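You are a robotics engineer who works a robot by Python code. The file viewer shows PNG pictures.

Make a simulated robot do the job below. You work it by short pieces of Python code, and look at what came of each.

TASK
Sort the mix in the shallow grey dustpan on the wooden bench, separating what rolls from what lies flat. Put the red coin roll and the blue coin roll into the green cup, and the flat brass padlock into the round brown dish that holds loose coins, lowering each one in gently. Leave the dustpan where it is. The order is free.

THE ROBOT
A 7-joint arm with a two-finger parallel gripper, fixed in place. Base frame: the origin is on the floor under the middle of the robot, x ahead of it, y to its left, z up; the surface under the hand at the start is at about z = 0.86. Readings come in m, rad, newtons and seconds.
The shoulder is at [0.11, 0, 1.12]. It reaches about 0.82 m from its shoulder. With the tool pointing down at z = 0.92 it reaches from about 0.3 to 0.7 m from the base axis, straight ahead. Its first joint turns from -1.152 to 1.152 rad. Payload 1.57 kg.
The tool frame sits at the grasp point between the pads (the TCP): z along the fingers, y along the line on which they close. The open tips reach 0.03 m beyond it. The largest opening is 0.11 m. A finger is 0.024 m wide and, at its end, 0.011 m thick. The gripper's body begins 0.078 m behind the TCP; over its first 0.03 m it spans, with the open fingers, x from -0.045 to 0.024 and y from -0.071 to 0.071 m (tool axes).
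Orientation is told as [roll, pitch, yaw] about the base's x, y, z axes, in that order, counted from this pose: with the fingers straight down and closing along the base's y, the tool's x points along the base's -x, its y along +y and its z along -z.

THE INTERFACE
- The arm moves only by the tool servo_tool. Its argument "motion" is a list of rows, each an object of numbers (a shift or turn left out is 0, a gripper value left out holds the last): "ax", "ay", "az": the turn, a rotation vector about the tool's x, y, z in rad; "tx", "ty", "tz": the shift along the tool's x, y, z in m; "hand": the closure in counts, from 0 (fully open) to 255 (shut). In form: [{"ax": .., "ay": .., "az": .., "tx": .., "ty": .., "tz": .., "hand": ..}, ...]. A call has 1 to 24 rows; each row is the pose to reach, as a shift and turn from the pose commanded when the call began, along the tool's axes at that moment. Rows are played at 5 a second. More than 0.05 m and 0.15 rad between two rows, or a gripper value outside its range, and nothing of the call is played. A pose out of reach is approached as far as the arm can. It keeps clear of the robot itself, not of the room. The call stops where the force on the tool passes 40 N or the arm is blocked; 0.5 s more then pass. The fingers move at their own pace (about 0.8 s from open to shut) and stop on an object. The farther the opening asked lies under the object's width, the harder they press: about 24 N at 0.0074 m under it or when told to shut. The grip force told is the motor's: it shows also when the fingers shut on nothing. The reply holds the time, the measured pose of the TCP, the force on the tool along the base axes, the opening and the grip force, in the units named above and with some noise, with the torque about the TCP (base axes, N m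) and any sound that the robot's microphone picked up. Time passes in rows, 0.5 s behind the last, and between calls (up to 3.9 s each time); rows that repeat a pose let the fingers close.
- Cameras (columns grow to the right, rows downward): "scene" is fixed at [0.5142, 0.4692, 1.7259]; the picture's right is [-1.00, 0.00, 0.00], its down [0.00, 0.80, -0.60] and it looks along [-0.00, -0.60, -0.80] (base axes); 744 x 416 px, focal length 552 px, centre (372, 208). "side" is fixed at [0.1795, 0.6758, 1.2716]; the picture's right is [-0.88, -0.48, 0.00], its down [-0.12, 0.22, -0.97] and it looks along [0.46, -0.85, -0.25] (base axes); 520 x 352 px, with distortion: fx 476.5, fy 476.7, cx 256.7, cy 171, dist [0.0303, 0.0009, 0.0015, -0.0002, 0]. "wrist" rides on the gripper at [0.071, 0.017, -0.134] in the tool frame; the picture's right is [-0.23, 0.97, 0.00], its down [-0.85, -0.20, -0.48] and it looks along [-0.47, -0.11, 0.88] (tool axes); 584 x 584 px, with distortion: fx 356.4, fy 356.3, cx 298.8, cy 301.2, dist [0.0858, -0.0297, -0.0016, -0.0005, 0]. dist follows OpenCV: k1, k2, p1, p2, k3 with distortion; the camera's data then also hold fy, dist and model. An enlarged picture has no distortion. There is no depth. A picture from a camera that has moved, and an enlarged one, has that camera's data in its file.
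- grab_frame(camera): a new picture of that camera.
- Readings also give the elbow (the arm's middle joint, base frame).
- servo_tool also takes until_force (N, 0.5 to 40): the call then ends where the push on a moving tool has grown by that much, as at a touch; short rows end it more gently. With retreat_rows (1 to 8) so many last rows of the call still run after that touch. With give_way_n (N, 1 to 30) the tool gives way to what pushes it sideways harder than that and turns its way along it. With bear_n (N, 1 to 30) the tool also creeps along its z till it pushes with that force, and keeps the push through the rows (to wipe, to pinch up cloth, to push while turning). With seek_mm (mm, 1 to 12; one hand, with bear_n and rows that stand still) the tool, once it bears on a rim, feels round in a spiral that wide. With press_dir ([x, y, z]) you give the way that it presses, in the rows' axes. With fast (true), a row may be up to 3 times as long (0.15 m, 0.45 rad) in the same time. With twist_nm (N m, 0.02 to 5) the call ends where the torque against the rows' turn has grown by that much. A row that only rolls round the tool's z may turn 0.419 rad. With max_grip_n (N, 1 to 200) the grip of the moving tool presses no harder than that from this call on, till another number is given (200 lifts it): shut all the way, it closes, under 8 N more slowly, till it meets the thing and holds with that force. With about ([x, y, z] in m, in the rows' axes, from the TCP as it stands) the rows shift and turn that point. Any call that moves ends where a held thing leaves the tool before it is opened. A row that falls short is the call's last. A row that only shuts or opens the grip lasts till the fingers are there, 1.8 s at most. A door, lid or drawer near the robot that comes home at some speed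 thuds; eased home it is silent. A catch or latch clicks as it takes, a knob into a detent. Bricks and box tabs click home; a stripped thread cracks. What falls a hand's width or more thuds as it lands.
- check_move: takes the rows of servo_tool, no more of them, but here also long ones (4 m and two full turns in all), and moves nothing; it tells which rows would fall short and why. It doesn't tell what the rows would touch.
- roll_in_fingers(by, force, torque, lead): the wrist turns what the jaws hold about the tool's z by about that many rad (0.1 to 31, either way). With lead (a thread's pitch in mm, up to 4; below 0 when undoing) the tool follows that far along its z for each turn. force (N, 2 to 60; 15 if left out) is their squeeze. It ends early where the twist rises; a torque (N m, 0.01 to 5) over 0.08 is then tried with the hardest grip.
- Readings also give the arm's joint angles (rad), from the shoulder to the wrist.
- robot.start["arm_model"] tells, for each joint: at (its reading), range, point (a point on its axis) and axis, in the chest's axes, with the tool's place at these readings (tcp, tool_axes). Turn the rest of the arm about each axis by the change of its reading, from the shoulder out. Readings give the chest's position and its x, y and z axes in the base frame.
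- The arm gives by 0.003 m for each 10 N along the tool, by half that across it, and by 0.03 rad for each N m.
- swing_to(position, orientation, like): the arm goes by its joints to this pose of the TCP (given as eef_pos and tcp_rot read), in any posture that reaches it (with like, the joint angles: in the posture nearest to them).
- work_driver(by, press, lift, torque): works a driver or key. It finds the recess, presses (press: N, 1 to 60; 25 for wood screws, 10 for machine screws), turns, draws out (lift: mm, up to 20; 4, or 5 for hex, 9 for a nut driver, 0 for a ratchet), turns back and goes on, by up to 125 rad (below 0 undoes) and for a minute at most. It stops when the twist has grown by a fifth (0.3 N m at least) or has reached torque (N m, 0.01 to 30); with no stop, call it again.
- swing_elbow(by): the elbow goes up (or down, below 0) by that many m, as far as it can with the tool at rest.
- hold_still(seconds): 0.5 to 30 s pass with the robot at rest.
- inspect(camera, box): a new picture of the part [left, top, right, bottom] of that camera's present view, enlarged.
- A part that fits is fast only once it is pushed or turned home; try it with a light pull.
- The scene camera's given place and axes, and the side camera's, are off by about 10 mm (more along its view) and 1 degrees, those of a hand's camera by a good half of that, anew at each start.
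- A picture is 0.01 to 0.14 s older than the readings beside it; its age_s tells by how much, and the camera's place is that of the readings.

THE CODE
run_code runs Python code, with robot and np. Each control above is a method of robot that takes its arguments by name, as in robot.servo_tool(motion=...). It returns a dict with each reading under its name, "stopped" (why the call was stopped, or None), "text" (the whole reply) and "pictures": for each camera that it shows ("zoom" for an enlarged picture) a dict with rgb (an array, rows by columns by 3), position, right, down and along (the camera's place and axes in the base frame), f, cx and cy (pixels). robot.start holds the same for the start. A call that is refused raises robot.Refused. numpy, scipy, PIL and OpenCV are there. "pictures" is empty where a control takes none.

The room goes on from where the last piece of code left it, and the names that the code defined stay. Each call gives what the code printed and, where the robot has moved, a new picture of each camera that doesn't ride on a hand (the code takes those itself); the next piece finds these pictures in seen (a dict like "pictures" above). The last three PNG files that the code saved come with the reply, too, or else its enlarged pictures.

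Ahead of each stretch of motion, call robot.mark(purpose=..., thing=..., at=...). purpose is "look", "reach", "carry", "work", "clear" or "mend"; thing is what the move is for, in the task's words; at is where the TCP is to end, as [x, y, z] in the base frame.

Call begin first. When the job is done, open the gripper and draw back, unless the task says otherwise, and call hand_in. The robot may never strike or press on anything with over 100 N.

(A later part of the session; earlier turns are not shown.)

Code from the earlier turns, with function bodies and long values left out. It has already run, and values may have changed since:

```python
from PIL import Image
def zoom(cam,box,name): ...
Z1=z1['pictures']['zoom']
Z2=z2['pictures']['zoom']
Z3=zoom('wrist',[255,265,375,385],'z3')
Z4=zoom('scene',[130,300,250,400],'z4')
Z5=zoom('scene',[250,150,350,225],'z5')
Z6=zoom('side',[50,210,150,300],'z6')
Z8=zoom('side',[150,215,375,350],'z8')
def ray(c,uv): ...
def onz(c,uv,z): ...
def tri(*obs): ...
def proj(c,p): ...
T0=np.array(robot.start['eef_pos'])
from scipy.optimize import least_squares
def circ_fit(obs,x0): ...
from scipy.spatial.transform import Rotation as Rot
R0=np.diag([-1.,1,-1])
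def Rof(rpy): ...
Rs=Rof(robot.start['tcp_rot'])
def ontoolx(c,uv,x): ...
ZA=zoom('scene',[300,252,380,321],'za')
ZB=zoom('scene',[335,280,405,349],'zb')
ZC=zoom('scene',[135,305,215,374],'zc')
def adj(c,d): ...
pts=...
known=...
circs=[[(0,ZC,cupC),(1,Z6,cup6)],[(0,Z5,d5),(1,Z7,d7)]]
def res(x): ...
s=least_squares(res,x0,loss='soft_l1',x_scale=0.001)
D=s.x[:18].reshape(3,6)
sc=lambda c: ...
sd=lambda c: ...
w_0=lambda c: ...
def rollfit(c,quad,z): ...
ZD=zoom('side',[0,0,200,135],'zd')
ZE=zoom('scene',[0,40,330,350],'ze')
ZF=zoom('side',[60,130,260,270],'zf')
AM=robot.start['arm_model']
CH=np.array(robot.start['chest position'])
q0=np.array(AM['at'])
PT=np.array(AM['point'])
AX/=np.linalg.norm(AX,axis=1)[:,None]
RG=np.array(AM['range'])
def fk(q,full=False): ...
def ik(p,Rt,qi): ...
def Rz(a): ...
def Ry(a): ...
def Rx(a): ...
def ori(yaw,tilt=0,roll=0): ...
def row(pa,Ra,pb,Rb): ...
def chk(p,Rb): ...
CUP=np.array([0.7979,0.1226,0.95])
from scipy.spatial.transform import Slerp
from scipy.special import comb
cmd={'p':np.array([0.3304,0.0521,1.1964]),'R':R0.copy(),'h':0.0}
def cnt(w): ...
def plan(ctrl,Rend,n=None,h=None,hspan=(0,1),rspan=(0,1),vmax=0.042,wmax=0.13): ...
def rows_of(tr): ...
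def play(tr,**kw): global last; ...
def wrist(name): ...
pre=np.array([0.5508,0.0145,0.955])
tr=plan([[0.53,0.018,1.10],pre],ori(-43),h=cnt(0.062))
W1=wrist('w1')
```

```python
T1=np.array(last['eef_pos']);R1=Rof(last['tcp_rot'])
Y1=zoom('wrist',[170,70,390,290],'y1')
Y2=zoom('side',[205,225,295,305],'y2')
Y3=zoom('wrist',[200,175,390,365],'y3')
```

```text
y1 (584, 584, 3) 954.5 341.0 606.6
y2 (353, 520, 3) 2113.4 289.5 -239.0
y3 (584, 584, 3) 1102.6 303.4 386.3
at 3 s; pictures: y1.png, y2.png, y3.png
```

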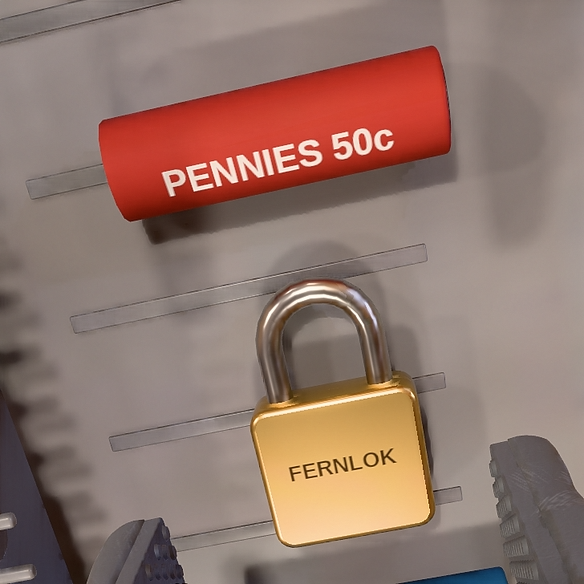

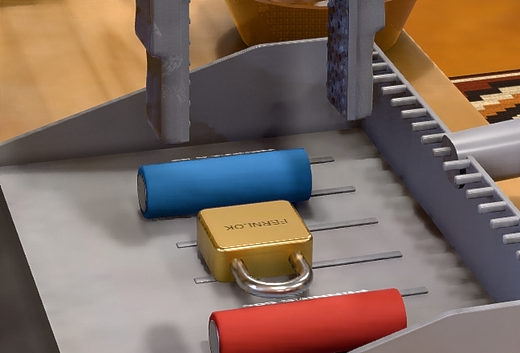

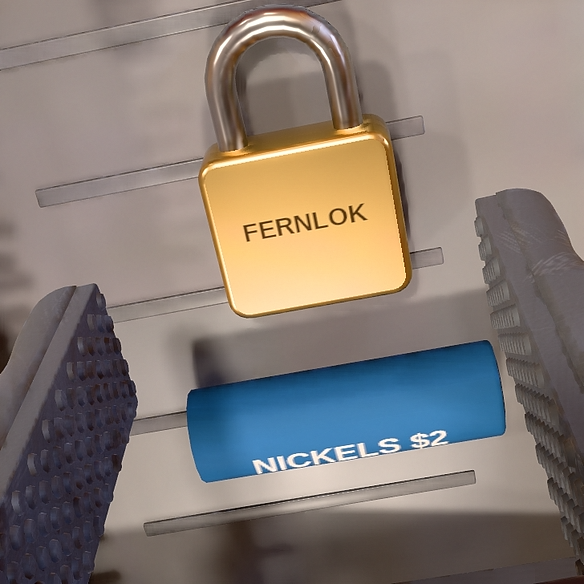

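```python
print(Y1['position'],Y3['position'],R1.T@(Y1['position']-T1))
def wadj(c,d,e=np.zeros(6)):
    M=np.array([c['right'],c['down'],c['along']]).T
    return adj(c,np.r_[M@d[:3],M@d[3:]]+e)
pts[0].append((3,Y1,(73,325)));pts[1].append((3,Y1,(111,444)));pts[4].append((3,Y1,(28,190)))
pts[6].append((3,Y1,(426,252)));pts[7].append((3,Y1,(444,380)));pts[8].append((3,Y1,(461,493)));pts[9].append((3,Y3,(475,477)))
pts[10].append((3,Y3,(307,228)))
known2=[(i,c,uv,T0+Rs@np.array(t)) for i,c,uv,t in known]
known2+=[(3,Y3,(477,198),T1+R1@np.array([0.011,0.031,0.03])),(3,Y3,(96,284),T1+R1@np.array([0.011,-0.031,0.03])),
         (1,Y2,(177,142),T1+R1@np.array([0.011,0.036,0.03])),(1,Y2,(359,119),T1+R1@np.array([0.011,-0.036,0.03]))]
NS=2
def cams(x):
    Dd=x[:18].reshape(3,6);E=x[18:18+6*NS].reshape(-1,6)
    return lambda i,c,rel=False: adj(c,Dd[i]) if i<2 else wadj(c,Dd[2],np.zeros(6) if rel else E[i-2])
def res(x):
    Dd=x[:18].reshape(3,6);E=x[18:18+6*NS].reshape(-1,6);r=[];cm=cams(x);k=18+6*NS
    for i,(sp,sa) in enumerate(((0.008,0.012),(0.008,0.012),(0.004,0.008))): r+=list(Dd[i,:3]/sp)+list(Dd[i,3:]/sa)
    for e in E:r+=list(e[:3]/0.0006)+list(e[3:]/0.002)
    P=x[k:k+3*len(pts)].reshape(-1,3);C=x[k+3*len(pts):].reshape(-1,4)
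    for p,ob in zip(P,pts):
        for i,c,uv in ob: r+=list((proj(cm(i,c),p)-uv)/1.5)
    for i,c,uv,p in known2:
        dist=np.linalg.norm(p-c['position'])
        r+=list((proj(cm(i,c,True),p)-uv)/c['f']*dist/0.001)
    for cc,ob in zip(C,circs):
        for i,c,uvs in ob:
            ca=cm(i,c)
            for uv in uvs:
                g=lambda uv:np.linalg.norm(onz(ca,uv,cc[2])[:2]-cc[:2])-cc[3]
                e=g(uv);gr=np.hypot(g((uv[0]+1,uv[1]))-e,g((uv[0],uv[1]+1))-e)
                r.append(e/gr/2)
    r+=list((P[:10,2]-P[:10,2].mean())/0.0005)
    return np.array(r)
x0=np.r_[s.x[:12],np.zeros(6+6*NS),s.x[18:]]
s2=least_squares(res,x0,loss='soft_l1',x_scale=0.001);k=18+6*NS
print(s2.x[:k].reshape(-1,6));print(s2.x[k:k+3*len(pts)].reshape(-1,3));print(s2.x[k+3*len(pts):].reshape(-1,4));print(np.abs(s2.fun).max())
cov=np.linalg.inv(s2.jac.T@s2.jac);print(np.sqrt(np.diag(cov))[k:k+3],np.sqrt(np.diag(cov))[-8:])
cm=cams(s2.x);sc=lambda c:cm(0,c);sd=lambda c:cm(1,c);wr=lambda c:cm(2,c,True)
zf=s2.x[k+2]
print('blue');rollfit(cm(3,Y3),[(189,390),(203,483),(505,433),(492,339)],zf+0.0103)
print('red');rollfit(cm(3,Y1),[(100,121),(128,222),(451,152),(436,44)],zf+0.0093)
P=np.array([onz(cm(3,Y3),k_,zf+0.0145) for k_ in [(196,164),(391,128),(413,289),(229,322)]]);print(P,P.mean(0),[ (round(np.linalg.norm(P[i]-P[i-1]),4),round(np.degrees(np.arctan2(*(P[i]-P[i-1])[[1,0]])),1)) for i in range(4)])
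print('shackle',onz(cm(3,Y3),(277,5),zf+0.008))
```

```text
[0.5071 0.0749 1.089 ] [0.5071 0.0749 1.089 ] [ 0.0724  0.0156 -0.134 ]
[[-0.0081 -0.005  -0.0004  0.0034 -0.0035 -0.0029]
 [ 0.0005 -0.0026 -0.0019 -0.0007  0.0103 -0.0004]
 [ 0.0029  0.0001 -0.0028  0.0024 -0.0063  0.0022]
 [-0.     -0.0002 -0.0001 -0.0007  0.0005 -0.0004]
 [ 0.0002  0.0001  0.0006 -0.0001 -0.0009  0.0002]]
[[ 0.4834  0.0012  0.8632]
 [ 0.5043 -0.02    0.8633]
 [ 0.5256 -0.0413  0.8632]
 [ 0.5467 -0.0627  0.8631]
 [ 0.4621  0.0222  0.8632]
 [ 0.5007  0.1031  0.8634]
 [ 0.5429  0.0606  0.8633]
 [ 0.564   0.0393  0.8632]
 [ 0.585   0.0182  0.8633]
 [ 0.6274 -0.0243  0.8631]
 [ 0.5536  0.0111  0.8768]
 [ 0.7241  0.0281  0.8596]
 [ 0.4015  0.0481  0.9073]]
[[ 0.7986  0.1216  0.9494  0.0398]
 [ 0.6454 -0.2175  0.8935  0.0543]]
1.3292429653225781
[0.0008 0.0011 0.0012] [0.0017 0.0017 0.0016 0.0002 0.0015 0.0022 0.0019 0.0003]
blue
back [ 0.5615 -0.0469  0.8735] front [0.6114 0.0025 0.8735] L 0.0702 yaw 44.7 d 0.0218 0.0214
red
back [0.4778 0.0376 0.8725] front [0.5272 0.0869 0.8725] L 0.0698 yaw 44.9 d 0.0197 0.0198
[[ 0.5276  0.0102  0.8777]
 [ 0.5557  0.0377  0.8777]
 [ 0.5797  0.0124  0.8777]
 [ 0.5514 -0.0157  0.8777]] [0.5536 0.0111 0.8777] [(np.float64(0.0352), np.float64(132.6)), (np.float64(0.0393), np.float64(44.4)), (np.float64(0.0349), np.float64(-46.5)), (np.float64(0.0399), np.float64(-135.1))]
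shackle [0.5249 0.0437 0.8712]
at 3 s; pictures: none, as the robot has not moved
```

```python
g=np.array([0.5517,0.0133,0.896])
robot.mark(purpose='reach',thing='flat brass padlock',at=g.tolist())
Rg=ori(-45.3)
tr=plan([g],Rg,n=7,h=cnt(0.054))
tr+=[(g,Rg,cnt(0.043)),(g,Rg,cnt(0.034)),(g,Rg,cnt(0.026))]
play(tr)
W2=wrist('w2');Y4=zoom('side',[205,235,295,310],'y4')
```

```text
clock: 6.5
eef_pos: [0.5516, 0.0136, 0.8968]
tcp_rot: [-0.004, 0.001, -0.785]
ft_force: [-0.6, -0.6, -0.1]
mean force: [0.19, -0.02, -0.25]
ft_torque: [-0.01, 0.02, 0.0]
gripper_width: 0.0396
grasp_force: 23.5
joint angles: [-0.208, 0.887, -0.115, 1.616, 0.145, 0.651, 0.806]
elbow: [0.3788, 0.0553, 1.3144]
joints allow a turn about the tool's z of: [2.793, -4.887]
chest position: [0.1095, -0.0003, 1.1199]
chest axes: [[1.0, 0.0, 0.0], [0.0, 1.0, 0.0], [0.0, 0.0, 1.0]]
aim [0.5517 0.0133 0.896 ]
y4 (353, 520, 3) 2257.6 291.5 -302.7
at 7 s; pictures: scene, side, w2.png, y4.png
```

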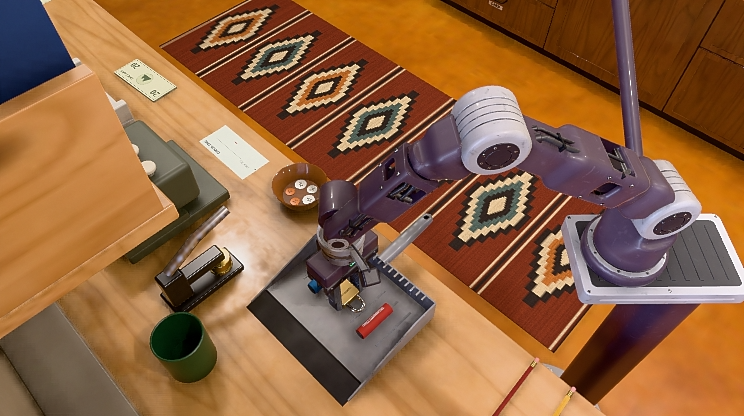

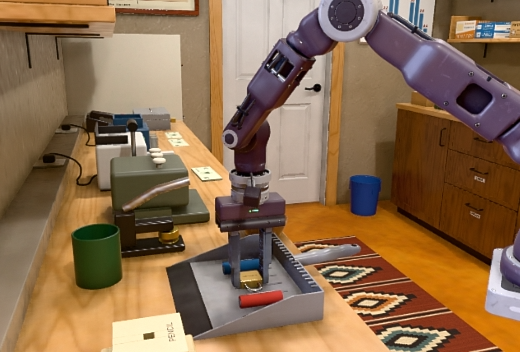

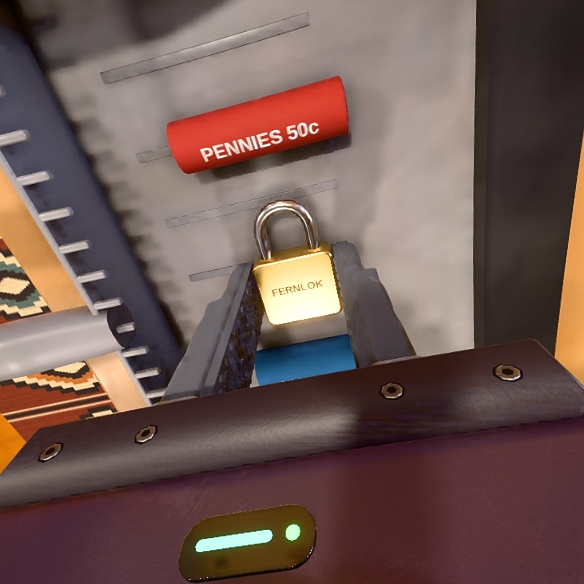

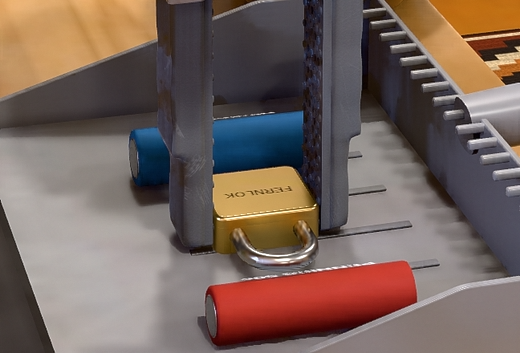

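```python
DISH=np.array([0.6454,-0.2175,0.864]);U=np.array([1,1,0])/2**.5;V=np.array([-1,1,0])/2**.5
pd=DISH-0.006*V;pd[2]=0.945
tr=plan([[g[0],g[1],1.01],[0.575,-0.04,1.0],[pd[0]-0.005,pd[1]+0.012,1.01],pd],Rg,n=17)
print(np.array([t[0] for t in tr]));print(robot.check_move(motion=rows_of(tr))['text'])
robot.mark(purpose='carry',thing='flat brass padlock',at=[float(pd[0]),float(pd[1]),0.899])
play(tr)
W3=wrist('w3');Y5=zoom('wrist',[185,150,415,380],'y5');Y6=zoom('scene',[250,150,350,225],'y6')
```

```text
[[ 0.5517  0.0133  0.8993]
 [ 0.5518  0.013   0.9088]
 [ 0.5524  0.0118  0.9235]
 [ 0.554   0.0079  0.9423]
 [ 0.5581 -0.0017  0.9627]
 [ 0.5657 -0.0195  0.9794]
 [ 0.5757 -0.0434  0.9896]
 [ 0.5867 -0.0698  0.9944]
 [ 0.5981 -0.097   0.9957]
 [ 0.6092 -0.1238  0.9943]
 [ 0.6198 -0.1494  0.9908]
 [ 0.6294 -0.1726  0.9851]
 [ 0.6376 -0.1926  0.9773]
 [ 0.6439 -0.2079  0.9674]
 [ 0.6478 -0.2172  0.9567]
 [ 0.6493 -0.221   0.9482]
 [ 0.6496 -0.2217  0.945 ]]
every row is in reach
clock: 10.6
eef_pos: [0.6495, -0.2218, 0.9475]
tcp_rot: [-0.002, 0.001, -0.785]
ft_force: [0.2, 0.2, -1.8]
ft_torque: [0.0, -0.02, 0.01]
gripper_width: 0.0396
grasp_force: 23.3
joint angles: [0.36, 1.351, 0.431, 0.286, -0.424, 1.529, 0.546]
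elbow: [0.426, -0.1095, 1.1687]
joints allow a turn about the tool's z of: [2.443, -3.84]
chest position: [0.1095, -0.0003, 1.1199]
chest axes: [[1.0, 0.0, 0.0], [0.0, 1.0, 0.0], [0.0, 0.0, 1.0]]
aim [ 0.6496 -0.2217  0.945 ]
y5 (584, 584, 3) 913.9 288.8 382.0
y6 (416, 744, 3) 3064.6 771.4 321.7
at 11 s; pictures: scene, side, w3.png, y5.png, y6.png
```

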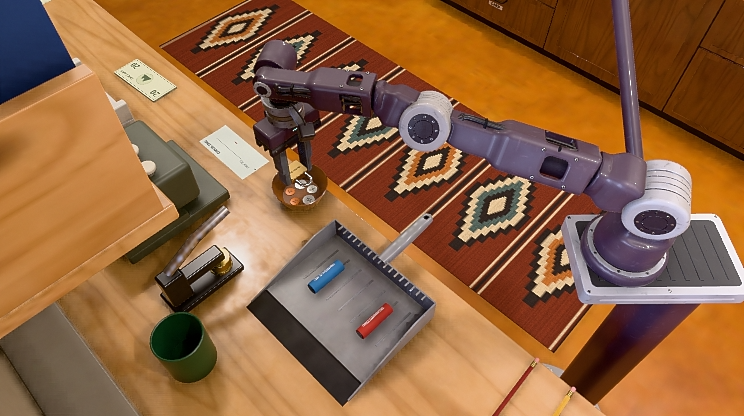

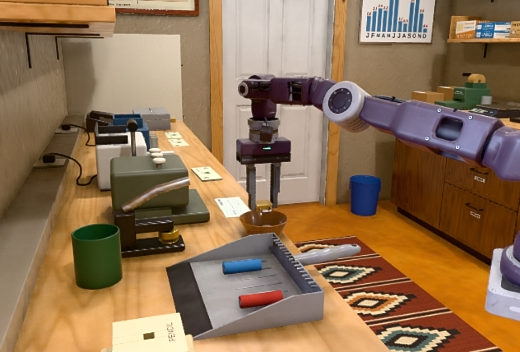

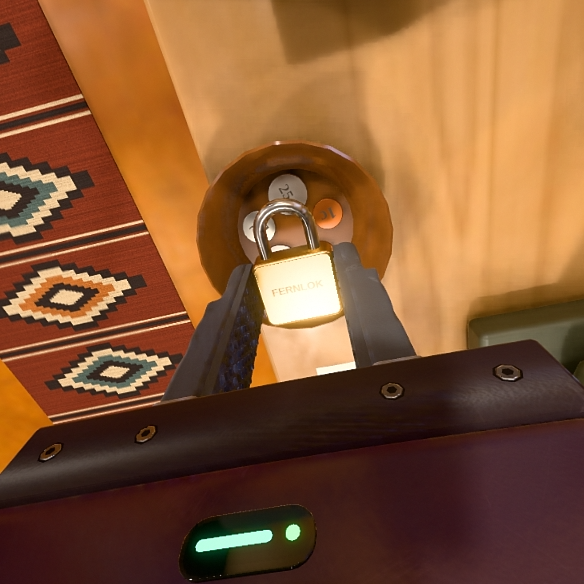

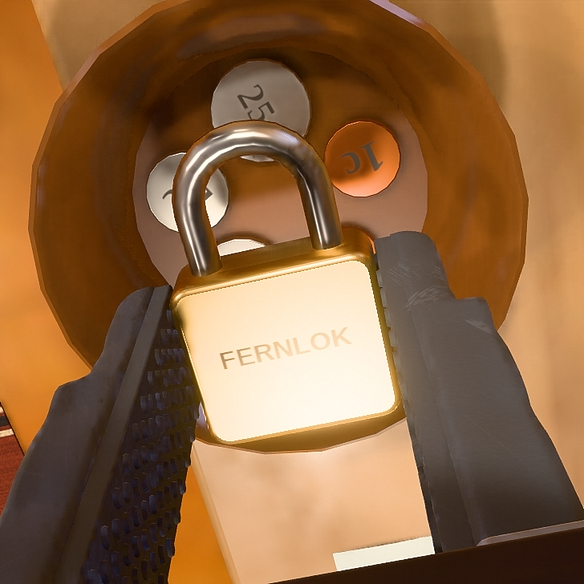

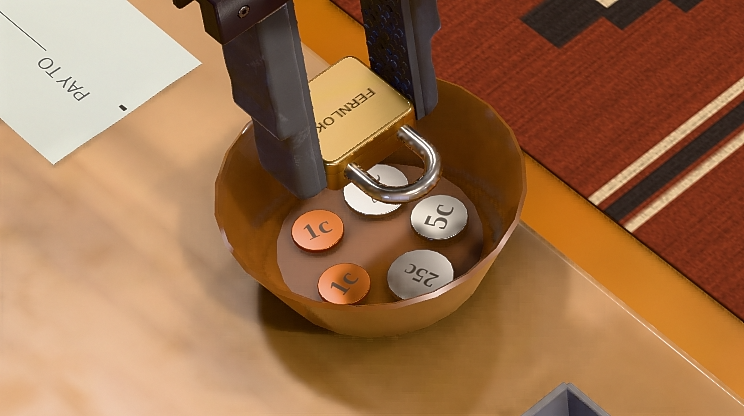

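```python
def circ(P):
    P=np.array(P)[:,:2];s=least_squares(lambda x:np.linalg.norm(P-x[:2],axis=1)-x[2],np.r_[P.mean(0),0.04]);return s.x,s.fun
print(circ([onz(wr(Y5),k,0.8938) for k in [(28,228),(36,158),(62,92),(112,25),(460,45),(500,105),(528,195),(522,265),(498,325),(60,325),(270,450),(340,448)]]))
print(circ([onz(wr(Y5),k,0.864) for k in [(133,200),(150,140),(428,190),(415,125),(160,280),(420,228)]]))
print(tri((wr(Y5),(363,158)),(sc(Z5),(344,284))),tri((wr(Y5),(187,194)),(sc(Z5),(439,216))),tri((wr(Y5),(260,111)),(sc(Z5),(420,276))))
print([onz(wr(Y5),k,0.866) for k in [(363,158),(187,194),(260,111)]],[onz(sc(Z5),k,0.866) for k in [(344,284),(439,216),(420,276)]])
```

```text
(array([ 0.6458, -0.2151,  0.054 ]), array([ 0.0002, -0.0004, -0.0003,  0.0007,  0.0003, -0.0003,  0.    ,
       -0.0001, -0.0004, -0.0002, -0.0004,  0.001 ]))
(array([ 0.6467, -0.2161,  0.0362]), array([ 0.0003, -0.001 , -0.    ,  0.0012,  0.0007, -0.0011]))
(array([ 0.6564, -0.195 ,  0.8672]), [0.0002, 0.0002]) (array([ 0.6247, -0.2241,  0.8687]), [0.0004, 0.0004]) (array([ 0.63  , -0.1984,  0.8669]), [0.0003, 0.0003])
[array([ 0.6569, -0.1952,  0.866 ]), array([ 0.6253, -0.2249,  0.866 ]), array([ 0.6304, -0.1986,  0.866 ])] [array([ 0.6564, -0.1958,  0.866 ]), array([ 0.6246, -0.2264,  0.866 ]), array([ 0.6298, -0.1992,  0.866 ])]
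at 11 s; pictures: none, as the robot has not moved
```

```python
DISH=np.array([0.646,-0.216,0.864]);pd2=DISH-0.006*V
zs=[0.942,0.937,0.932,0.927,0.922,0.917,0.912,0.908,0.905,0.903,0.902,0.901,0.900,0.899,0.898,0.897,0.896,0.895]
tr=[]
for i,z in enumerate(zs):
    a=min(1,(i+1)/4);p=pd*(1-a)+pd2*a;p[2]=z;tr.append((p,Rg,None))
robot.mark(purpose='carry',thing='flat brass padlock',at=[float(pd2[0]),float(pd2[1]),0.900])
play(tr,until_force=1.5)
Y6=zoom('scene',[250,150,350,225],'y6');Y5=zoom('wrist',[160,125,440,405],'y5')
```

```text
clock: 14.3
eef_pos: [0.6491, -0.2197, 0.8992]
tcp_rot: [-0.004, 0.001, -0.785]
ft_force: [0.1, 0.1, 0.3]
ft_torque: [0.04, 0.0, 0.0]
gripper_width: 0.0396
grasp_force: 23.5
joint angles: [0.375, 1.368, 0.384, 0.449, -0.387, 1.36, 0.579]
elbow: [0.4249, -0.1121, 1.1613]
joints allow a turn about the tool's z of: [2.443, -3.84]
chest position: [0.1095, -0.0003, 1.1199]
chest axes: [[1.0, 0.0, 0.0], [0.0, 1.0, 0.0], [0.0, 0.0, 1.0]]
stopped in row 16: the force on the tool changed by as much as was asked; the commanded pose now lies on the row's line, as far along as the tool got
aim [ 0.6491 -0.2197  0.8992]
y6 (416, 744, 3) 3064.6 771.4 321.7
y5 (584, 584, 3) 753.3 289.3 365.2
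at 14 s; pictures: scene, side, y6.png, y5.png
```

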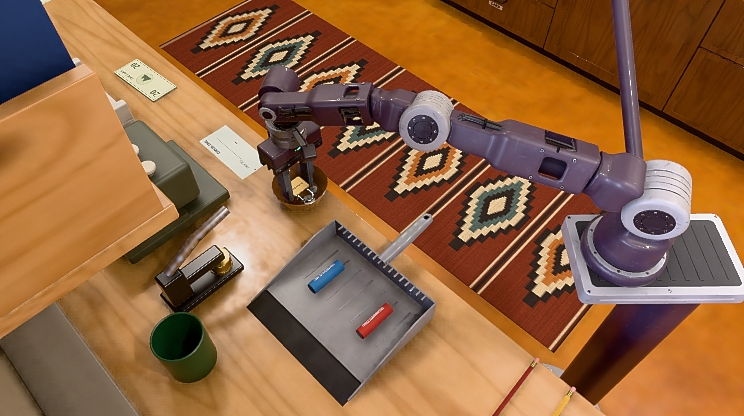

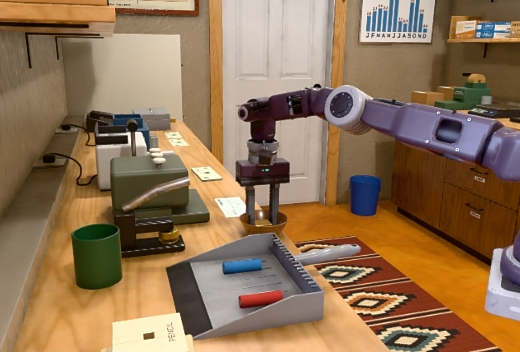

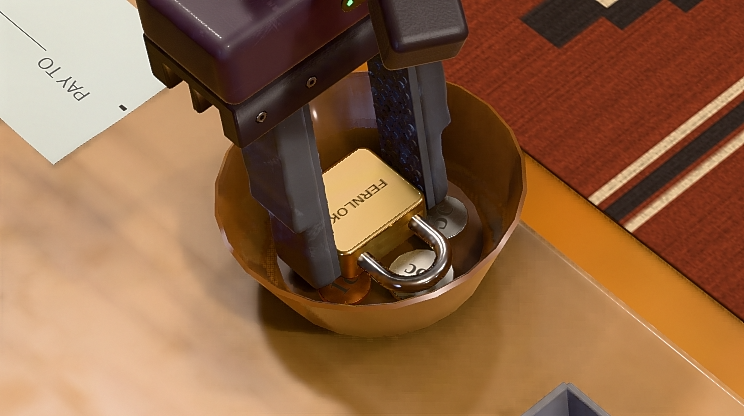

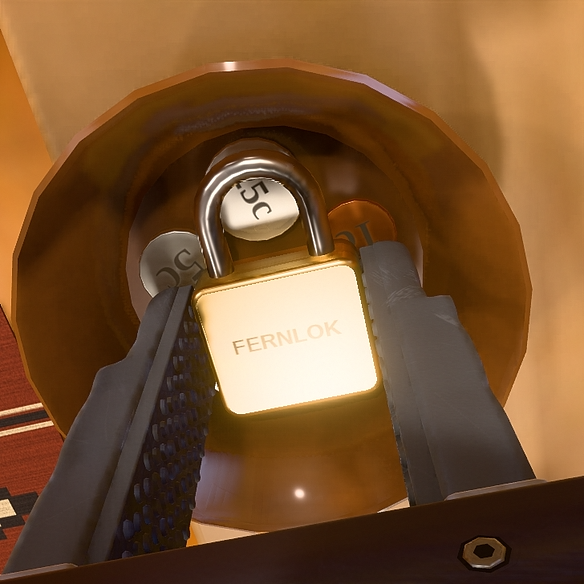

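```python
cmd['p']=np.array([pd2[0],pd2[1],0.8992]);cmd['R']=Rg
def graspose(front,al,lat,s0,clear,r):
    R=Rz(45)@Rx(-lat)@Ry(al)@R0      # lat>0: wrist leans toward +V
    up=Rz(45)@Rx(-lat)@[0,0,1.]
    A=np.array([front[0],front[1],0.863+r])+s0*U
    C=A-(r-clear)*up
    return C-R@[-0.012,0,0.03],R
def wd(p,R): return np.linalg.norm(p-0.237*R[:,2]-CH)
for al,lat in((29,5),(30,5),(29,4),(28,4)):
    p,R=graspose((0.6114,0.0028),al,lat,-0.001,0.003,0.0105);print(al,lat,p,wd(p,R),R[:,2])
gb,Rb=graspose((0.6114,0.0028),29,5,-0.001,0.003,0.0105)
preb=gb+[0,0,0.042]-0.005*U
up=np.array([pd2[0]-0.001,pd2[1]+0.001,0.942])
robot.mark(purpose='clear',thing='flat brass padlock',at=up.tolist())
tr=[(cmd['p'],Rg,cnt(0.046))]*3
cmd['h']=cnt(0.046)
tr+=plan([up],Rg,n=5,h=cnt(0.046))
play(tr)
tr=plan([up+[-0.005,0.01,0.05],[0.60,-0.06,1.0],preb],Rb,h=cnt(0.036),wmax=0.14)
c=robot.check_move(motion=rows_of(tr))['text'];print(len(tr),c,[round(wd(p,R),3) for p,R,h in tr],max((p-0.237*R[:,2])[2] for p,R,h in tr))
if 'every row' in c and last['grasp_force']<2:
    robot.mark(purpose='reach',thing='blue coin roll',at=gb.tolist())
    play(tr)
    W4=wrist('w4');Y7=zoom('wrist',[190,90,410,330],'y7');Y6=zoom('scene',[250,150,350,225],'y6')
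```

```text
29 5 [0.612  0.0065 0.898 ] 0.5800469824645634 [-0.2889 -0.3967 -0.8713]
30 5 [0.6124 0.0069 0.8979] 0.5836223153041125 [-0.3002 -0.4069 -0.8627]
29 4 [0.6123 0.0062 0.898 ] 0.5823603528521233 [-0.2997 -0.386  -0.8725]
28 4 [0.6119 0.0058 0.8981] 0.5788111038024399 [-0.2884 -0.3755 -0.8808]
clock: 17.1
eef_pos: [0.65, -0.2202, 0.9428]
tcp_rot: [-0.004, 0.001, -0.785]
ft_force: [0.4, 0.2, -0.1]
ft_torque: [0.01, 0.01, 0.01]
gripper_width: 0.0466
grasp_force: 0.1
joint angles: [0.368, 1.33, 0.421, 0.36, -0.412, 1.485, 0.564]
elbow: [0.4231, -0.1107, 1.1752]
joints allow a turn about the tool's z of: [2.443, -3.84]
chest position: [0.1095, -0.0003, 1.1199]
chest axes: [[1.0, 0.0, 0.0], [0.0, 1.0, 0.0], [0.0, 0.0, 1.0]]
aim [ 0.6492 -0.2192  0.942 ]
18 every row is in reach [np.float64(0.586), np.float64(0.588), np.float64(0.589), np.float64(0.589), np.float64(0.588), np.float64(0.586), np.float64(0.584), np.float64(0.581), np.float64(0.578), np.float64(0.576), np.float64(0.574), np.float64(0.573), np.float64(0.573), np.float64(0.573), np.float64(0.574), np.float64(0.575), np.float64(0.576), np.float64(0.576)] 1.2133627130735125
clock: 21.0
eef_pos: [0.6089, 0.0029, 0.9419]
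tcp_rot: [-0.1, 0.506, 0.733]
ft_force: [0.3, -0.3, 0.2]
ft_torque: [-0.05, 0.02, -0.01]
gripper_width: 0.0372
grasp_force: 0.1
joint angles: [-0.033, 1.29, 0.721, 0.771, -0.925, 1.738, -0.209]
elbow: [0.4373, 0.0251, 1.1914]
joints allow a turn about the tool's z of: [3.491, -2.793]
chest position: [0.1095, -0.0003, 1.1199]
chest axes: [[1.0, 0.0, 0.0], [0.0, 1.0, 0.0], [0.0, 0.0, 1.0]]
aim [0.6085 0.0029 0.94  ]
y7 (584, 584, 3) 888.4 288.9 512.1
y6 (416, 744, 3) 3064.6 771.4 321.7
at 21 s; pictures: scene, side, w4.png, y7.png, y6.png
```

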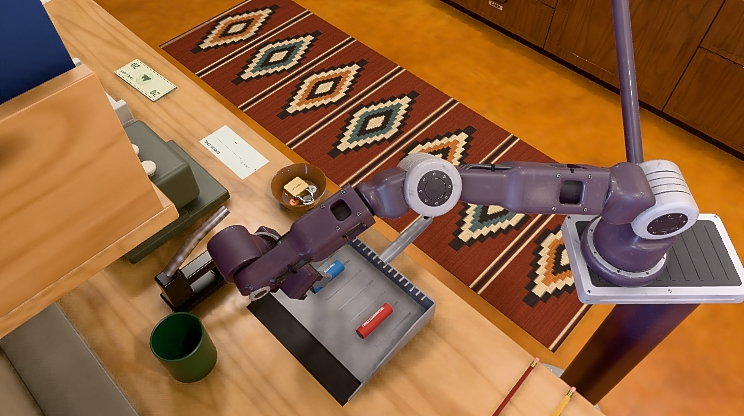

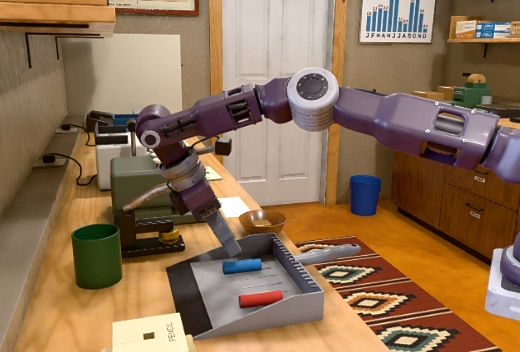

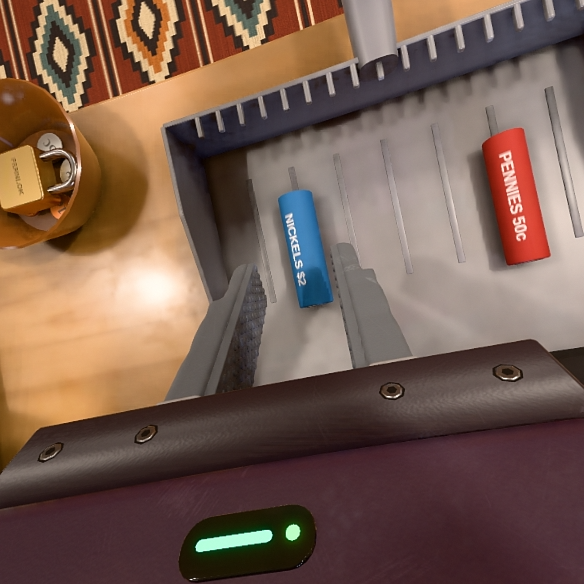

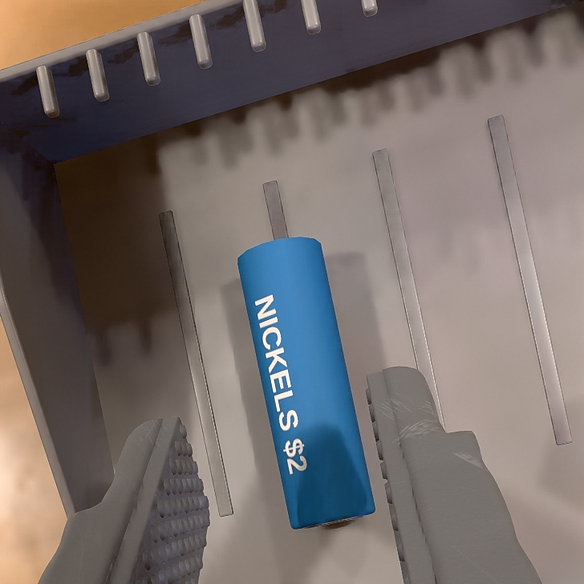

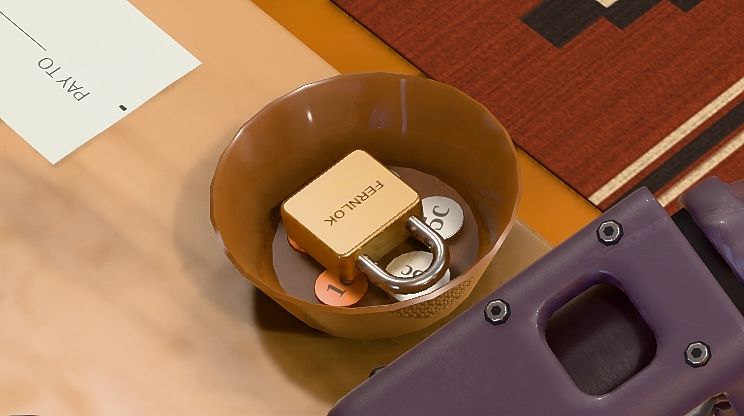

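```python
q=np.array(last['joint angles']);print(fk(q)[0],last['eef_pos'])
print('cam',Rof(last['tcp_rot']).T@(Y7['position']-np.array(last['eef_pos'])))
rollfit(wr(Y7),[(238,257),(321,243),(375,512),(291,528)],0.8735)
for uv,ref in (((270,182),3),((380,150),2),((496,116),1),((564,443),7),((226,515),9)):
    print(onz(wr(Y7),uv,0.8632),s2.x[k+3*ref:k+3*ref+3])
print(tri((wr(Y7),(496,116)),(cm(3,Y1),(111,444))),tri((wr(Y7),(564,443)),(cm(3,Y1),(444,380))),tri((wr(Y7),(226,515)),(cm(3,Y3),(475,477))))
for al,lat in((29,5),(30,4),(30,3),(30,2),(30,0),(31,3),(32,3),(32,5)):
    p,R=graspose((0.6114,0.0028),al,lat,-0.001,0.003,0.0105);print(al,lat,ik(p,R,q),robot.check_move(motion=[row(cmd['p'],cmd['R'],p,R)])['text'][:90])
Y8=zoom('side',[195,215,285,290],'y8')
Rm=Rof(last['tcp_rot']);Tm=np.array(last['eef_pos'])
print([proj(sd(Y8),Tm+Rm@[a,0.0186+0.009,0.03]).round(1) for a in (-0.012,0.012)])
```

```text
[0.6081 0.003  0.9409] [0.6089, 0.0029, 0.9419]
cam [ 0.071   0.0174 -0.1334]
back [ 0.5613 -0.0441  0.8735] front [0.6107 0.0043 0.8735] L 0.0692 yaw 44.4 d 0.0211 0.0213
[ 0.5463 -0.0595  0.8632] [ 0.5467 -0.0627  0.8631]
[ 0.5253 -0.0385  0.8632] [ 0.5256 -0.0413  0.8632]
[ 0.5043 -0.0176  0.8632] [ 0.5043 -0.02    0.8633]
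[0.5639 0.0412 0.8632] [0.564  0.0393 0.8632]
[ 0.6265 -0.0217  0.8632] [ 0.6274 -0.0243  0.8631]
(array([ 0.5048, -0.0177,  0.8664]), [0.001, 0.001]) (array([0.5637, 0.0403, 0.8657]), [0.0008, 0.0008]) (array([ 0.6253, -0.0214,  0.8677]), [0.0008, 0.0008])
29 5 (array([-0.0544,  1.3847,  0.7125,  0.7139, -0.9545,  1.6901, -0.2102]), np.float64(0.0001639125457473014)) every row is in reach
30 4 (array([-0.0835,  1.4324,  0.7299,  0.5869, -0.976 ,  1.7563, -0.2741]), np.float64(0.0008955135907130291)) every row is in reach
30 3 (array([-0.0943,  1.4581,  0.7531,  0.515 , -0.9943,  1.79  , -0.316 ]), np.float64(0.001777352198254695)) every row is in reach
30 2 (array([-0.1079,  1.5026,  0.8482,  0.4088, -1.0874,  1.8477, -0.3675]), np.float64(0.007266234612915384)) every row is in reach
30 0 (array([-0.073 ,  1.5808,  1.3604,  0.372 , -1.5663,  1.9711, -0.3789]), np.float64(2.740204184975403)) every row is in reach
31 3 (array([-0.1038,  1.552 ,  1.1135,  0.3755, -1.3664,  1.9191, -0.3523]), np.float64(0.050926258117130085)) every row is in reach
32 3 (array([-0.0981,  1.5849,  1.3099,  0.372 , -1.5665,  1.971 , -0.3477]), np.float64(2.694844125947303)) every row is in reach
32 5 (array([-0.1342,  1.515 ,  0.835 ,  0.4031, -1.1237,  1.8578, -0.3341]), np.float64(0.008578837045448678)) every row is in reach
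y8 (353, 520, 3) 2255.1 338.9 -208.1
[array([212. , 197.7]), array([267.4, 163.9])]
at 21 s; pictures: scene, side, y8.png
```

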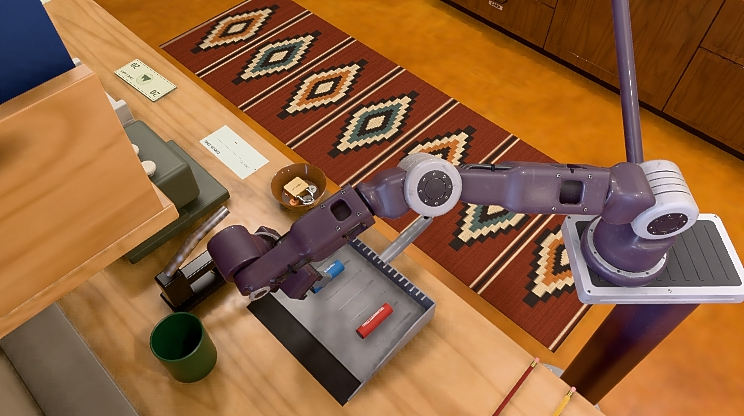

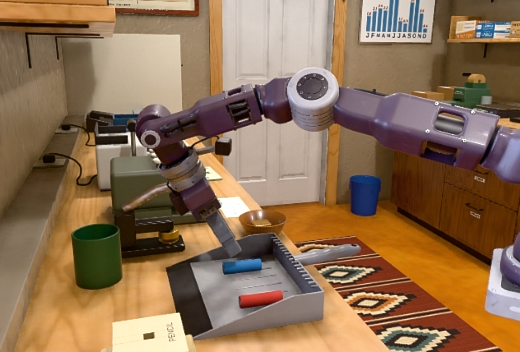

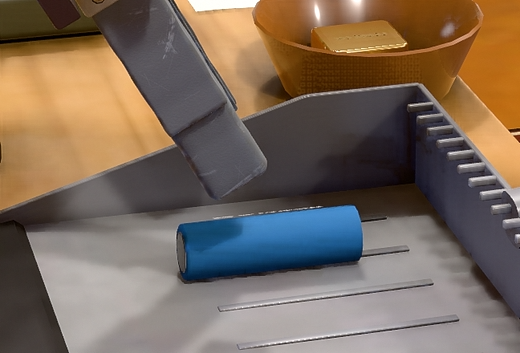

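```python
gb,Rb=graspose((0.6110,0.0036),30,3.5,0.0,0.002,0.0105)
robot.mark(purpose='reach',thing='blue coin roll',at=gb.tolist())
play(plan([gb],Rb,n=9,h=cnt(0.032)),until_force=4)
if not last['stopped']:
    play([(gb,Rb,cnt(0.024)),(gb,Rb,cnt(0.016)),(gb,Rb,255.)])
W5=wrist('w5');Y8=zoom('side',[195,215,285,290],'y8');Y9=zoom('wrist',[190,90,410,330],'y9')
```

```text
clock: 23.5
eef_pos: [0.6134, 0.0088, 0.898]
tcp_rot: [-0.07, 0.521, 0.748]
ft_force: [0.3, 0.2, 0.8]
ft_torque: [0.01, 0.01, 0.02]
gripper_width: 0.0319
grasp_force: 0.1
joint angles: [-0.093, 1.438, 0.721, 0.564, -0.962, 1.763, -0.286]
elbow: [0.4416, 0.0505, 1.1427]
joints allow a turn about the tool's z of: [3.491, -2.793]
chest position: [0.1095, -0.0003, 1.1199]
chest axes: [[1.0, 0.0, 0.0], [0.0, 1.0, 0.0], [0.0, 0.0, 1.0]]
aim [0.6132 0.0079 0.8969]
clock: 25.3
eef_pos: [0.6134, 0.0087, 0.898]
tcp_rot: [-0.07, 0.521, 0.748]
ft_force: [0.4, 0.2, 0.4]
mean force: [0.08, -0.35, -0.02]
ft_torque: [-0.04, 0.04, 0.02]
gripper_width: 0.0199
grasp_force: 23.4
joint angles: [-0.093, 1.44, 0.721, 0.564, -0.962, 1.763, -0.286]
elbow: [0.4416, 0.0505, 1.1427]
joints allow a turn about the tool's z of: [3.491, -2.793]
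chest position: [0.1095, -0.0003, 1.1199]
chest axes: [[1.0, 0.0, 0.0], [0.0, 1.0, 0.0], [0.0, 0.0, 1.0]]
aim [0.6132 0.0079 0.8969]
y8 (353, 520, 3) 2255.1 338.9 -208.1
y9 (584, 584, 3) 888.4 288.9 512.1
at 25 s; pictures: scene, side, w5.png, y8.png, y9.png
```

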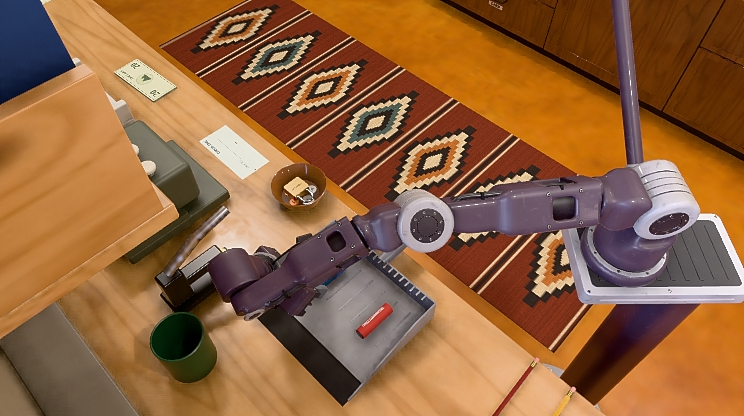

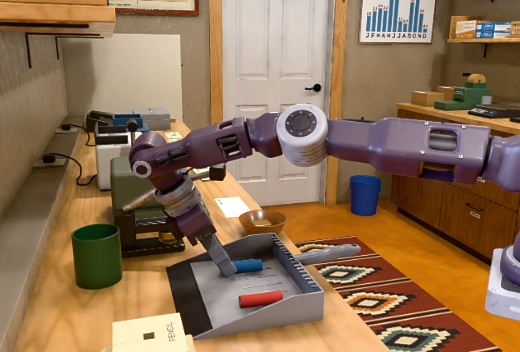

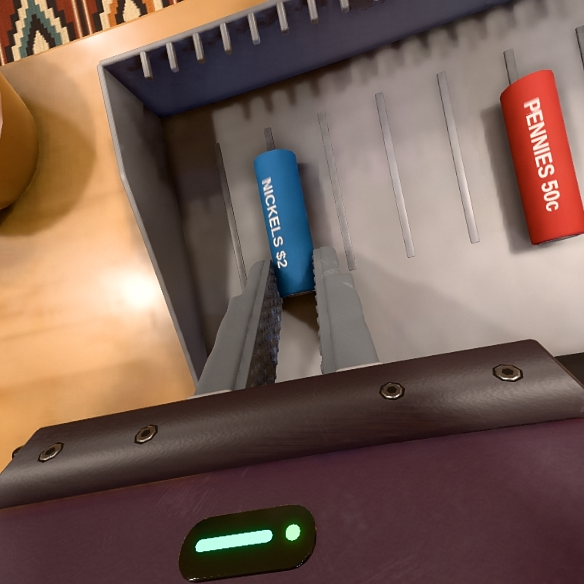

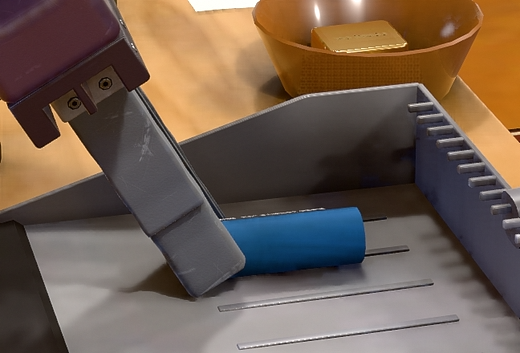

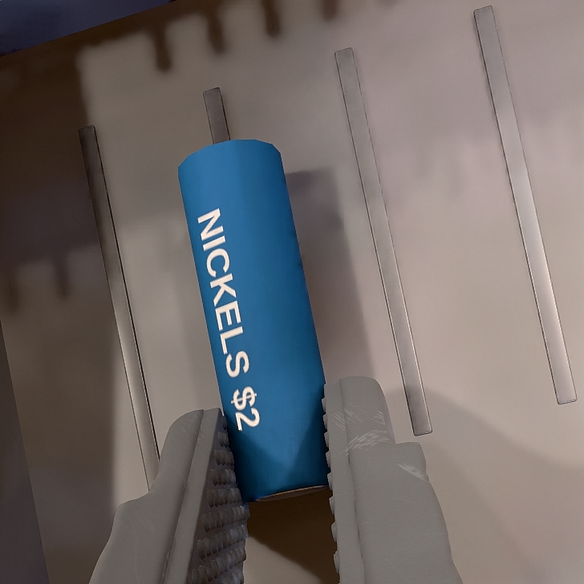

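```python
Tg=np.array(last['eef_pos']);Rgm=Rof(last['tcp_rot'])
b_,f_=rollfit(wr(Y9),[(178,167),(280,152),(330,484),(232,502)],0.8735)
rb_free=Rgm.T@(b_-Tg);rb_held=Rgm.T@(f_-Tg);print('in tool',rb_free,rb_held)
robot.mark(purpose='carry',thing='blue coin roll',at=[0.797,0.121,0.945])
play(plan([gb+[0.002,0.002,0.025]],Rb,n=5))
Y10=zoom('wrist',[190,90,410,330],'y10');Y8=zoom('side',[195,215,285,290],'y8')
```

```text
back [ 0.5593 -0.0424  0.8735] front [0.6105 0.0041 0.8735] L 0.0692 yaw 42.3 d 0.0211 0.0202
in tool [0.0523 0.0034 0.0582] [-0.0077  0.0003  0.0239]
clock: 26.8
eef_pos: [0.6169, 0.0107, 0.9226]
tcp_rot: [-0.07, 0.519, 0.748]
ft_force: [0.3, 0.5, -2.0]
ft_torque: [0.02, -0.07, -0.03]
gripper_width: 0.0199
grasp_force: 24.1
joint angles: [-0.119, 1.431, 0.735, 0.457, -0.979, 1.84, -0.347]
elbow: [0.4403, 0.0577, 1.1476]
joints allow a turn about the tool's z of: [3.491, -2.793]
chest position: [0.1095, -0.0003, 1.1199]
chest axes: [[1.0, 0.0, 0.0], [0.0, 1.0, 0.0], [0.0, 0.0, 1.0]]
aim [0.6152 0.0099 0.9219]
y10 (584, 584, 3) 888.4 288.9 512.1
y8 (353, 520, 3) 2255.1 338.9 -208.1
at 27 s; pictures: scene, side, y10.png, y8.png
```

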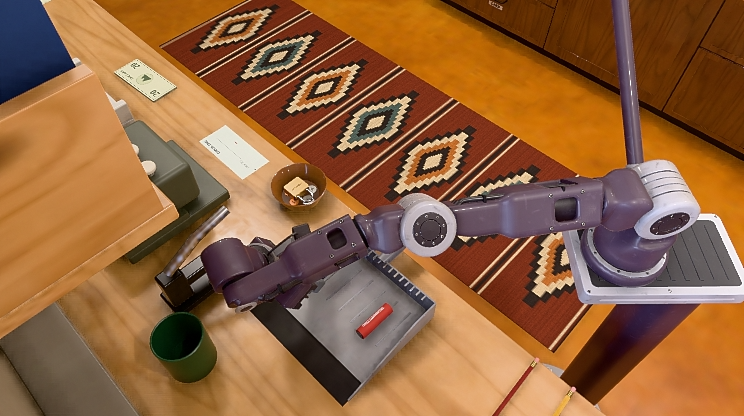

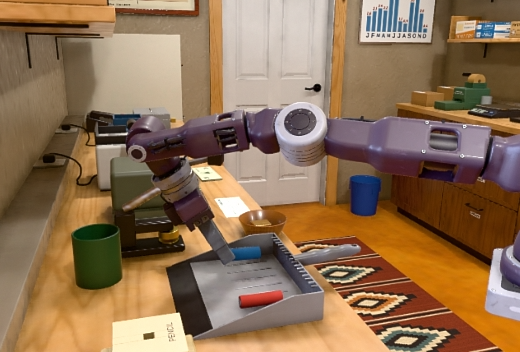

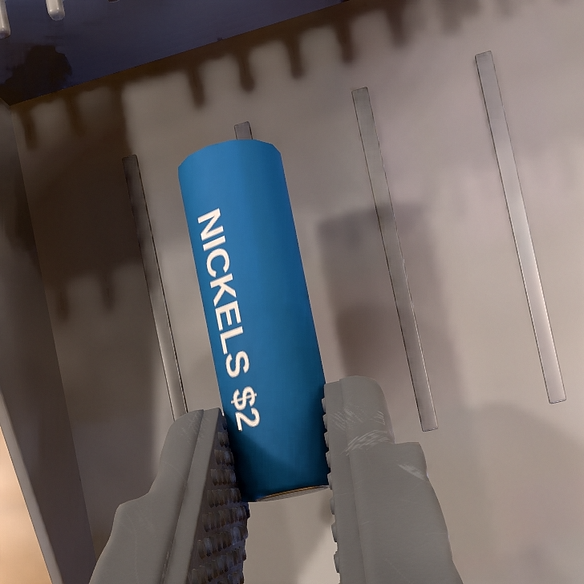

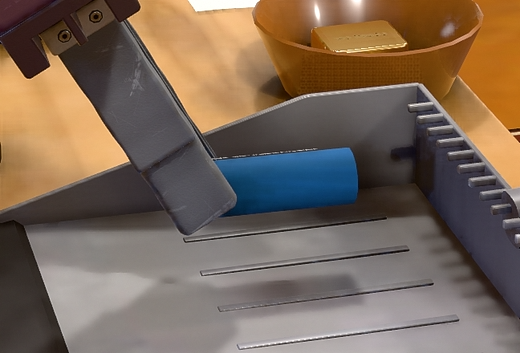

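```python
CUP=np.array([0.7986,0.1218,0.950]);RIN=0.037;FLOOR=0.864
ER=Rz(10)@[1,0,0.];EL=Rz(10)@[0,1,0.]
def fingerpts(w):
    P=[]
    for z in np.arange(0.03,-0.07,-0.001):
        t=0.011 if z>-0.004 else 0.016
        for sx in(-1,1):
            for sy in(-1,1):P.append([0.012*sx,sy*(w/2+t),z])
    return np.array(P)
def rollpts(a,b,r):
    e=(b-a)/np.linalg.norm(b-a);n=np.cross(e,[0,1,0]);n/=np.linalg.norm(n);m=np.cross(e,n)
    return np.array([a+(b-a)*t+r*(np.cos(k)*n+np.sin(k)*m) for t in np.linspace(0,1,15) for k in np.linspace(0,2*np.pi,24,endpoint=False)])
def clr(Pt,p,R):
    W=Pt@R.T+p;rad=np.linalg.norm(W[:,:2]-CUP[:2],axis=1);dz=np.maximum(W[:,2]-CUP[2],0)
    dr=np.where(rad<0.05,RIN-rad,rad-0.04)
    return float(np.where(dz>0,np.hypot(np.maximum(np.abs(rad-0.0385)-0.0015,0),dz),dr).min())
RP=rollpts(rb_held,rb_free,0.0107)
def pose_in(R,r,l,RP,zlow):
    p=CUP+r*ER+l*EL;p[2]=zlow-(RP@R.T)[:,2].min();return p
q=np.array(last['joint angles'])
for th in(28,30,32):
  for gam in (0,5):
    R=ori(10,th,gam)
    for r in(-0.006,-0.004,-0.002):
        p=pose_in(R,r,0.001,RP,FLOOR);B=p+R@rb_free-CUP
        print(th,gam,r,p,'fing %.4f %.4f roll %.4f'%(clr(fingerpts(0.02),p,R),clr(fingerpts(0.026),p,R),clr(RP,p,R)),'bottom %.4f %.4f'%(B@ER,B@EL),ik(p,R,q)[0][3].round(2),round(ik(p,R,q)[1],2),robot.check_move(motion=[row(cmd['p'],cmd['R'],p,R)])['text'][:30])
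```

```text
28 0 -0.006 [0.7925 0.1217 0.9457] fing 0.0021 -0.0001 roll 0.0027 bottom -0.0249 0.0044 0.61 0.0 would fall short: row 1 (row 1
28 0 -0.004 [0.7945 0.1221 0.9457] fing 0.0033 0.0010 roll 0.0046 bottom -0.0229 0.0044 0.55 0.0 would fall short: row 1 (row 1
28 0 -0.002 [0.7965 0.1224 0.9457] fing 0.0044 0.0020 roll 0.0066 bottom -0.0209 0.0044 0.46 0.0 would fall short: row 1 (row 1
28 5 -0.006 [0.7925 0.1217 0.9455] fing 0.0026 0.0004 roll 0.0019 bottom -0.0245 0.0089 0.6 0.0 would fall short: row 1 (row 1
28 5 -0.004 [0.7945 0.1221 0.9455] fing 0.0039 0.0016 roll 0.0038 bottom -0.0225 0.0089 0.54 0.0 would fall short: row 1 (row 1
28 5 -0.002 [0.7965 0.1224 0.9455] fing 0.0049 0.0025 roll 0.0056 bottom -0.0205 0.0089 0.45 0.0 would fall short: row 1 (row 1
30 0 -0.006 [0.7925 0.1217 0.946 ] fing 0.0020 -0.0001 roll 0.0051 bottom -0.0222 0.0044 0.75 0.0 every row is in reach
30 0 -0.004 [0.7945 0.1221 0.946 ] fing 0.0031 0.0008 roll 0.0070 bottom -0.0202 0.0044 0.72 0.0 every row is in reach
30 0 -0.002 [0.7965 0.1224 0.946 ] fing 0.0042 0.0018 roll 0.0090 bottom -0.0182 0.0044 0.68 0.0 would fall short: row 1 (row 1
30 5 -0.006 [0.7925 0.1217 0.9458] fing 0.0024 0.0003 roll 0.0042 bottom -0.0218 0.0089 0.75 0.0 would fall short: row 1 (row 1
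30 5 -0.004 [0.7945 0.1221 0.9458] fing 0.0037 0.0015 roll 0.0060 bottom -0.0198 0.0089 0.71 0.0 every row is in reach
30 5 -0.002 [0.7965 0.1224 0.9458] fing 0.0045 0.0023 roll 0.0078 bottom -0.0178 0.0089 0.68 0.0 would fall short: row 1 (row 1
32 0 -0.006 [0.7925 0.1217 0.9462] fing 0.0017 -0.0005 roll 0.0075 bottom -0.0196 0.0044 0.86 0.0 every row is in reach
32 0 -0.004 [0.7945 0.1221 0.9462] fing 0.0029 0.0006 roll 0.0095 bottom -0.0176 0.0044 0.83 0.0 every row is in reach
32 0 -0.002 [0.7965 0.1224 0.9462] fing 0.0040 0.0017 roll 0.0104 bottom -0.0156 0.0044 0.8 0.0 every row is in reach
32 5 -0.006 [0.7925 0.1217 0.946 ] fing 0.0021 0.0002 roll 0.0065 bottom -0.0191 0.0089 0.85 0.0 every row is in reach
32 5 -0.004 [0.7945 0.1221 0.946 ] fing 0.0034 0.0012 roll 0.0082 bottom -0.0171 0.0089 0.82 0.0 every row is in reach
32 5 -0.002 [0.7965 0.1224 0.946 ] fing 0.0040 0.0018 roll 0.0099 bottom -0.0151 0.0089 0.79 0.0 every row is in reach
at 27 s; pictures: scene, side
```

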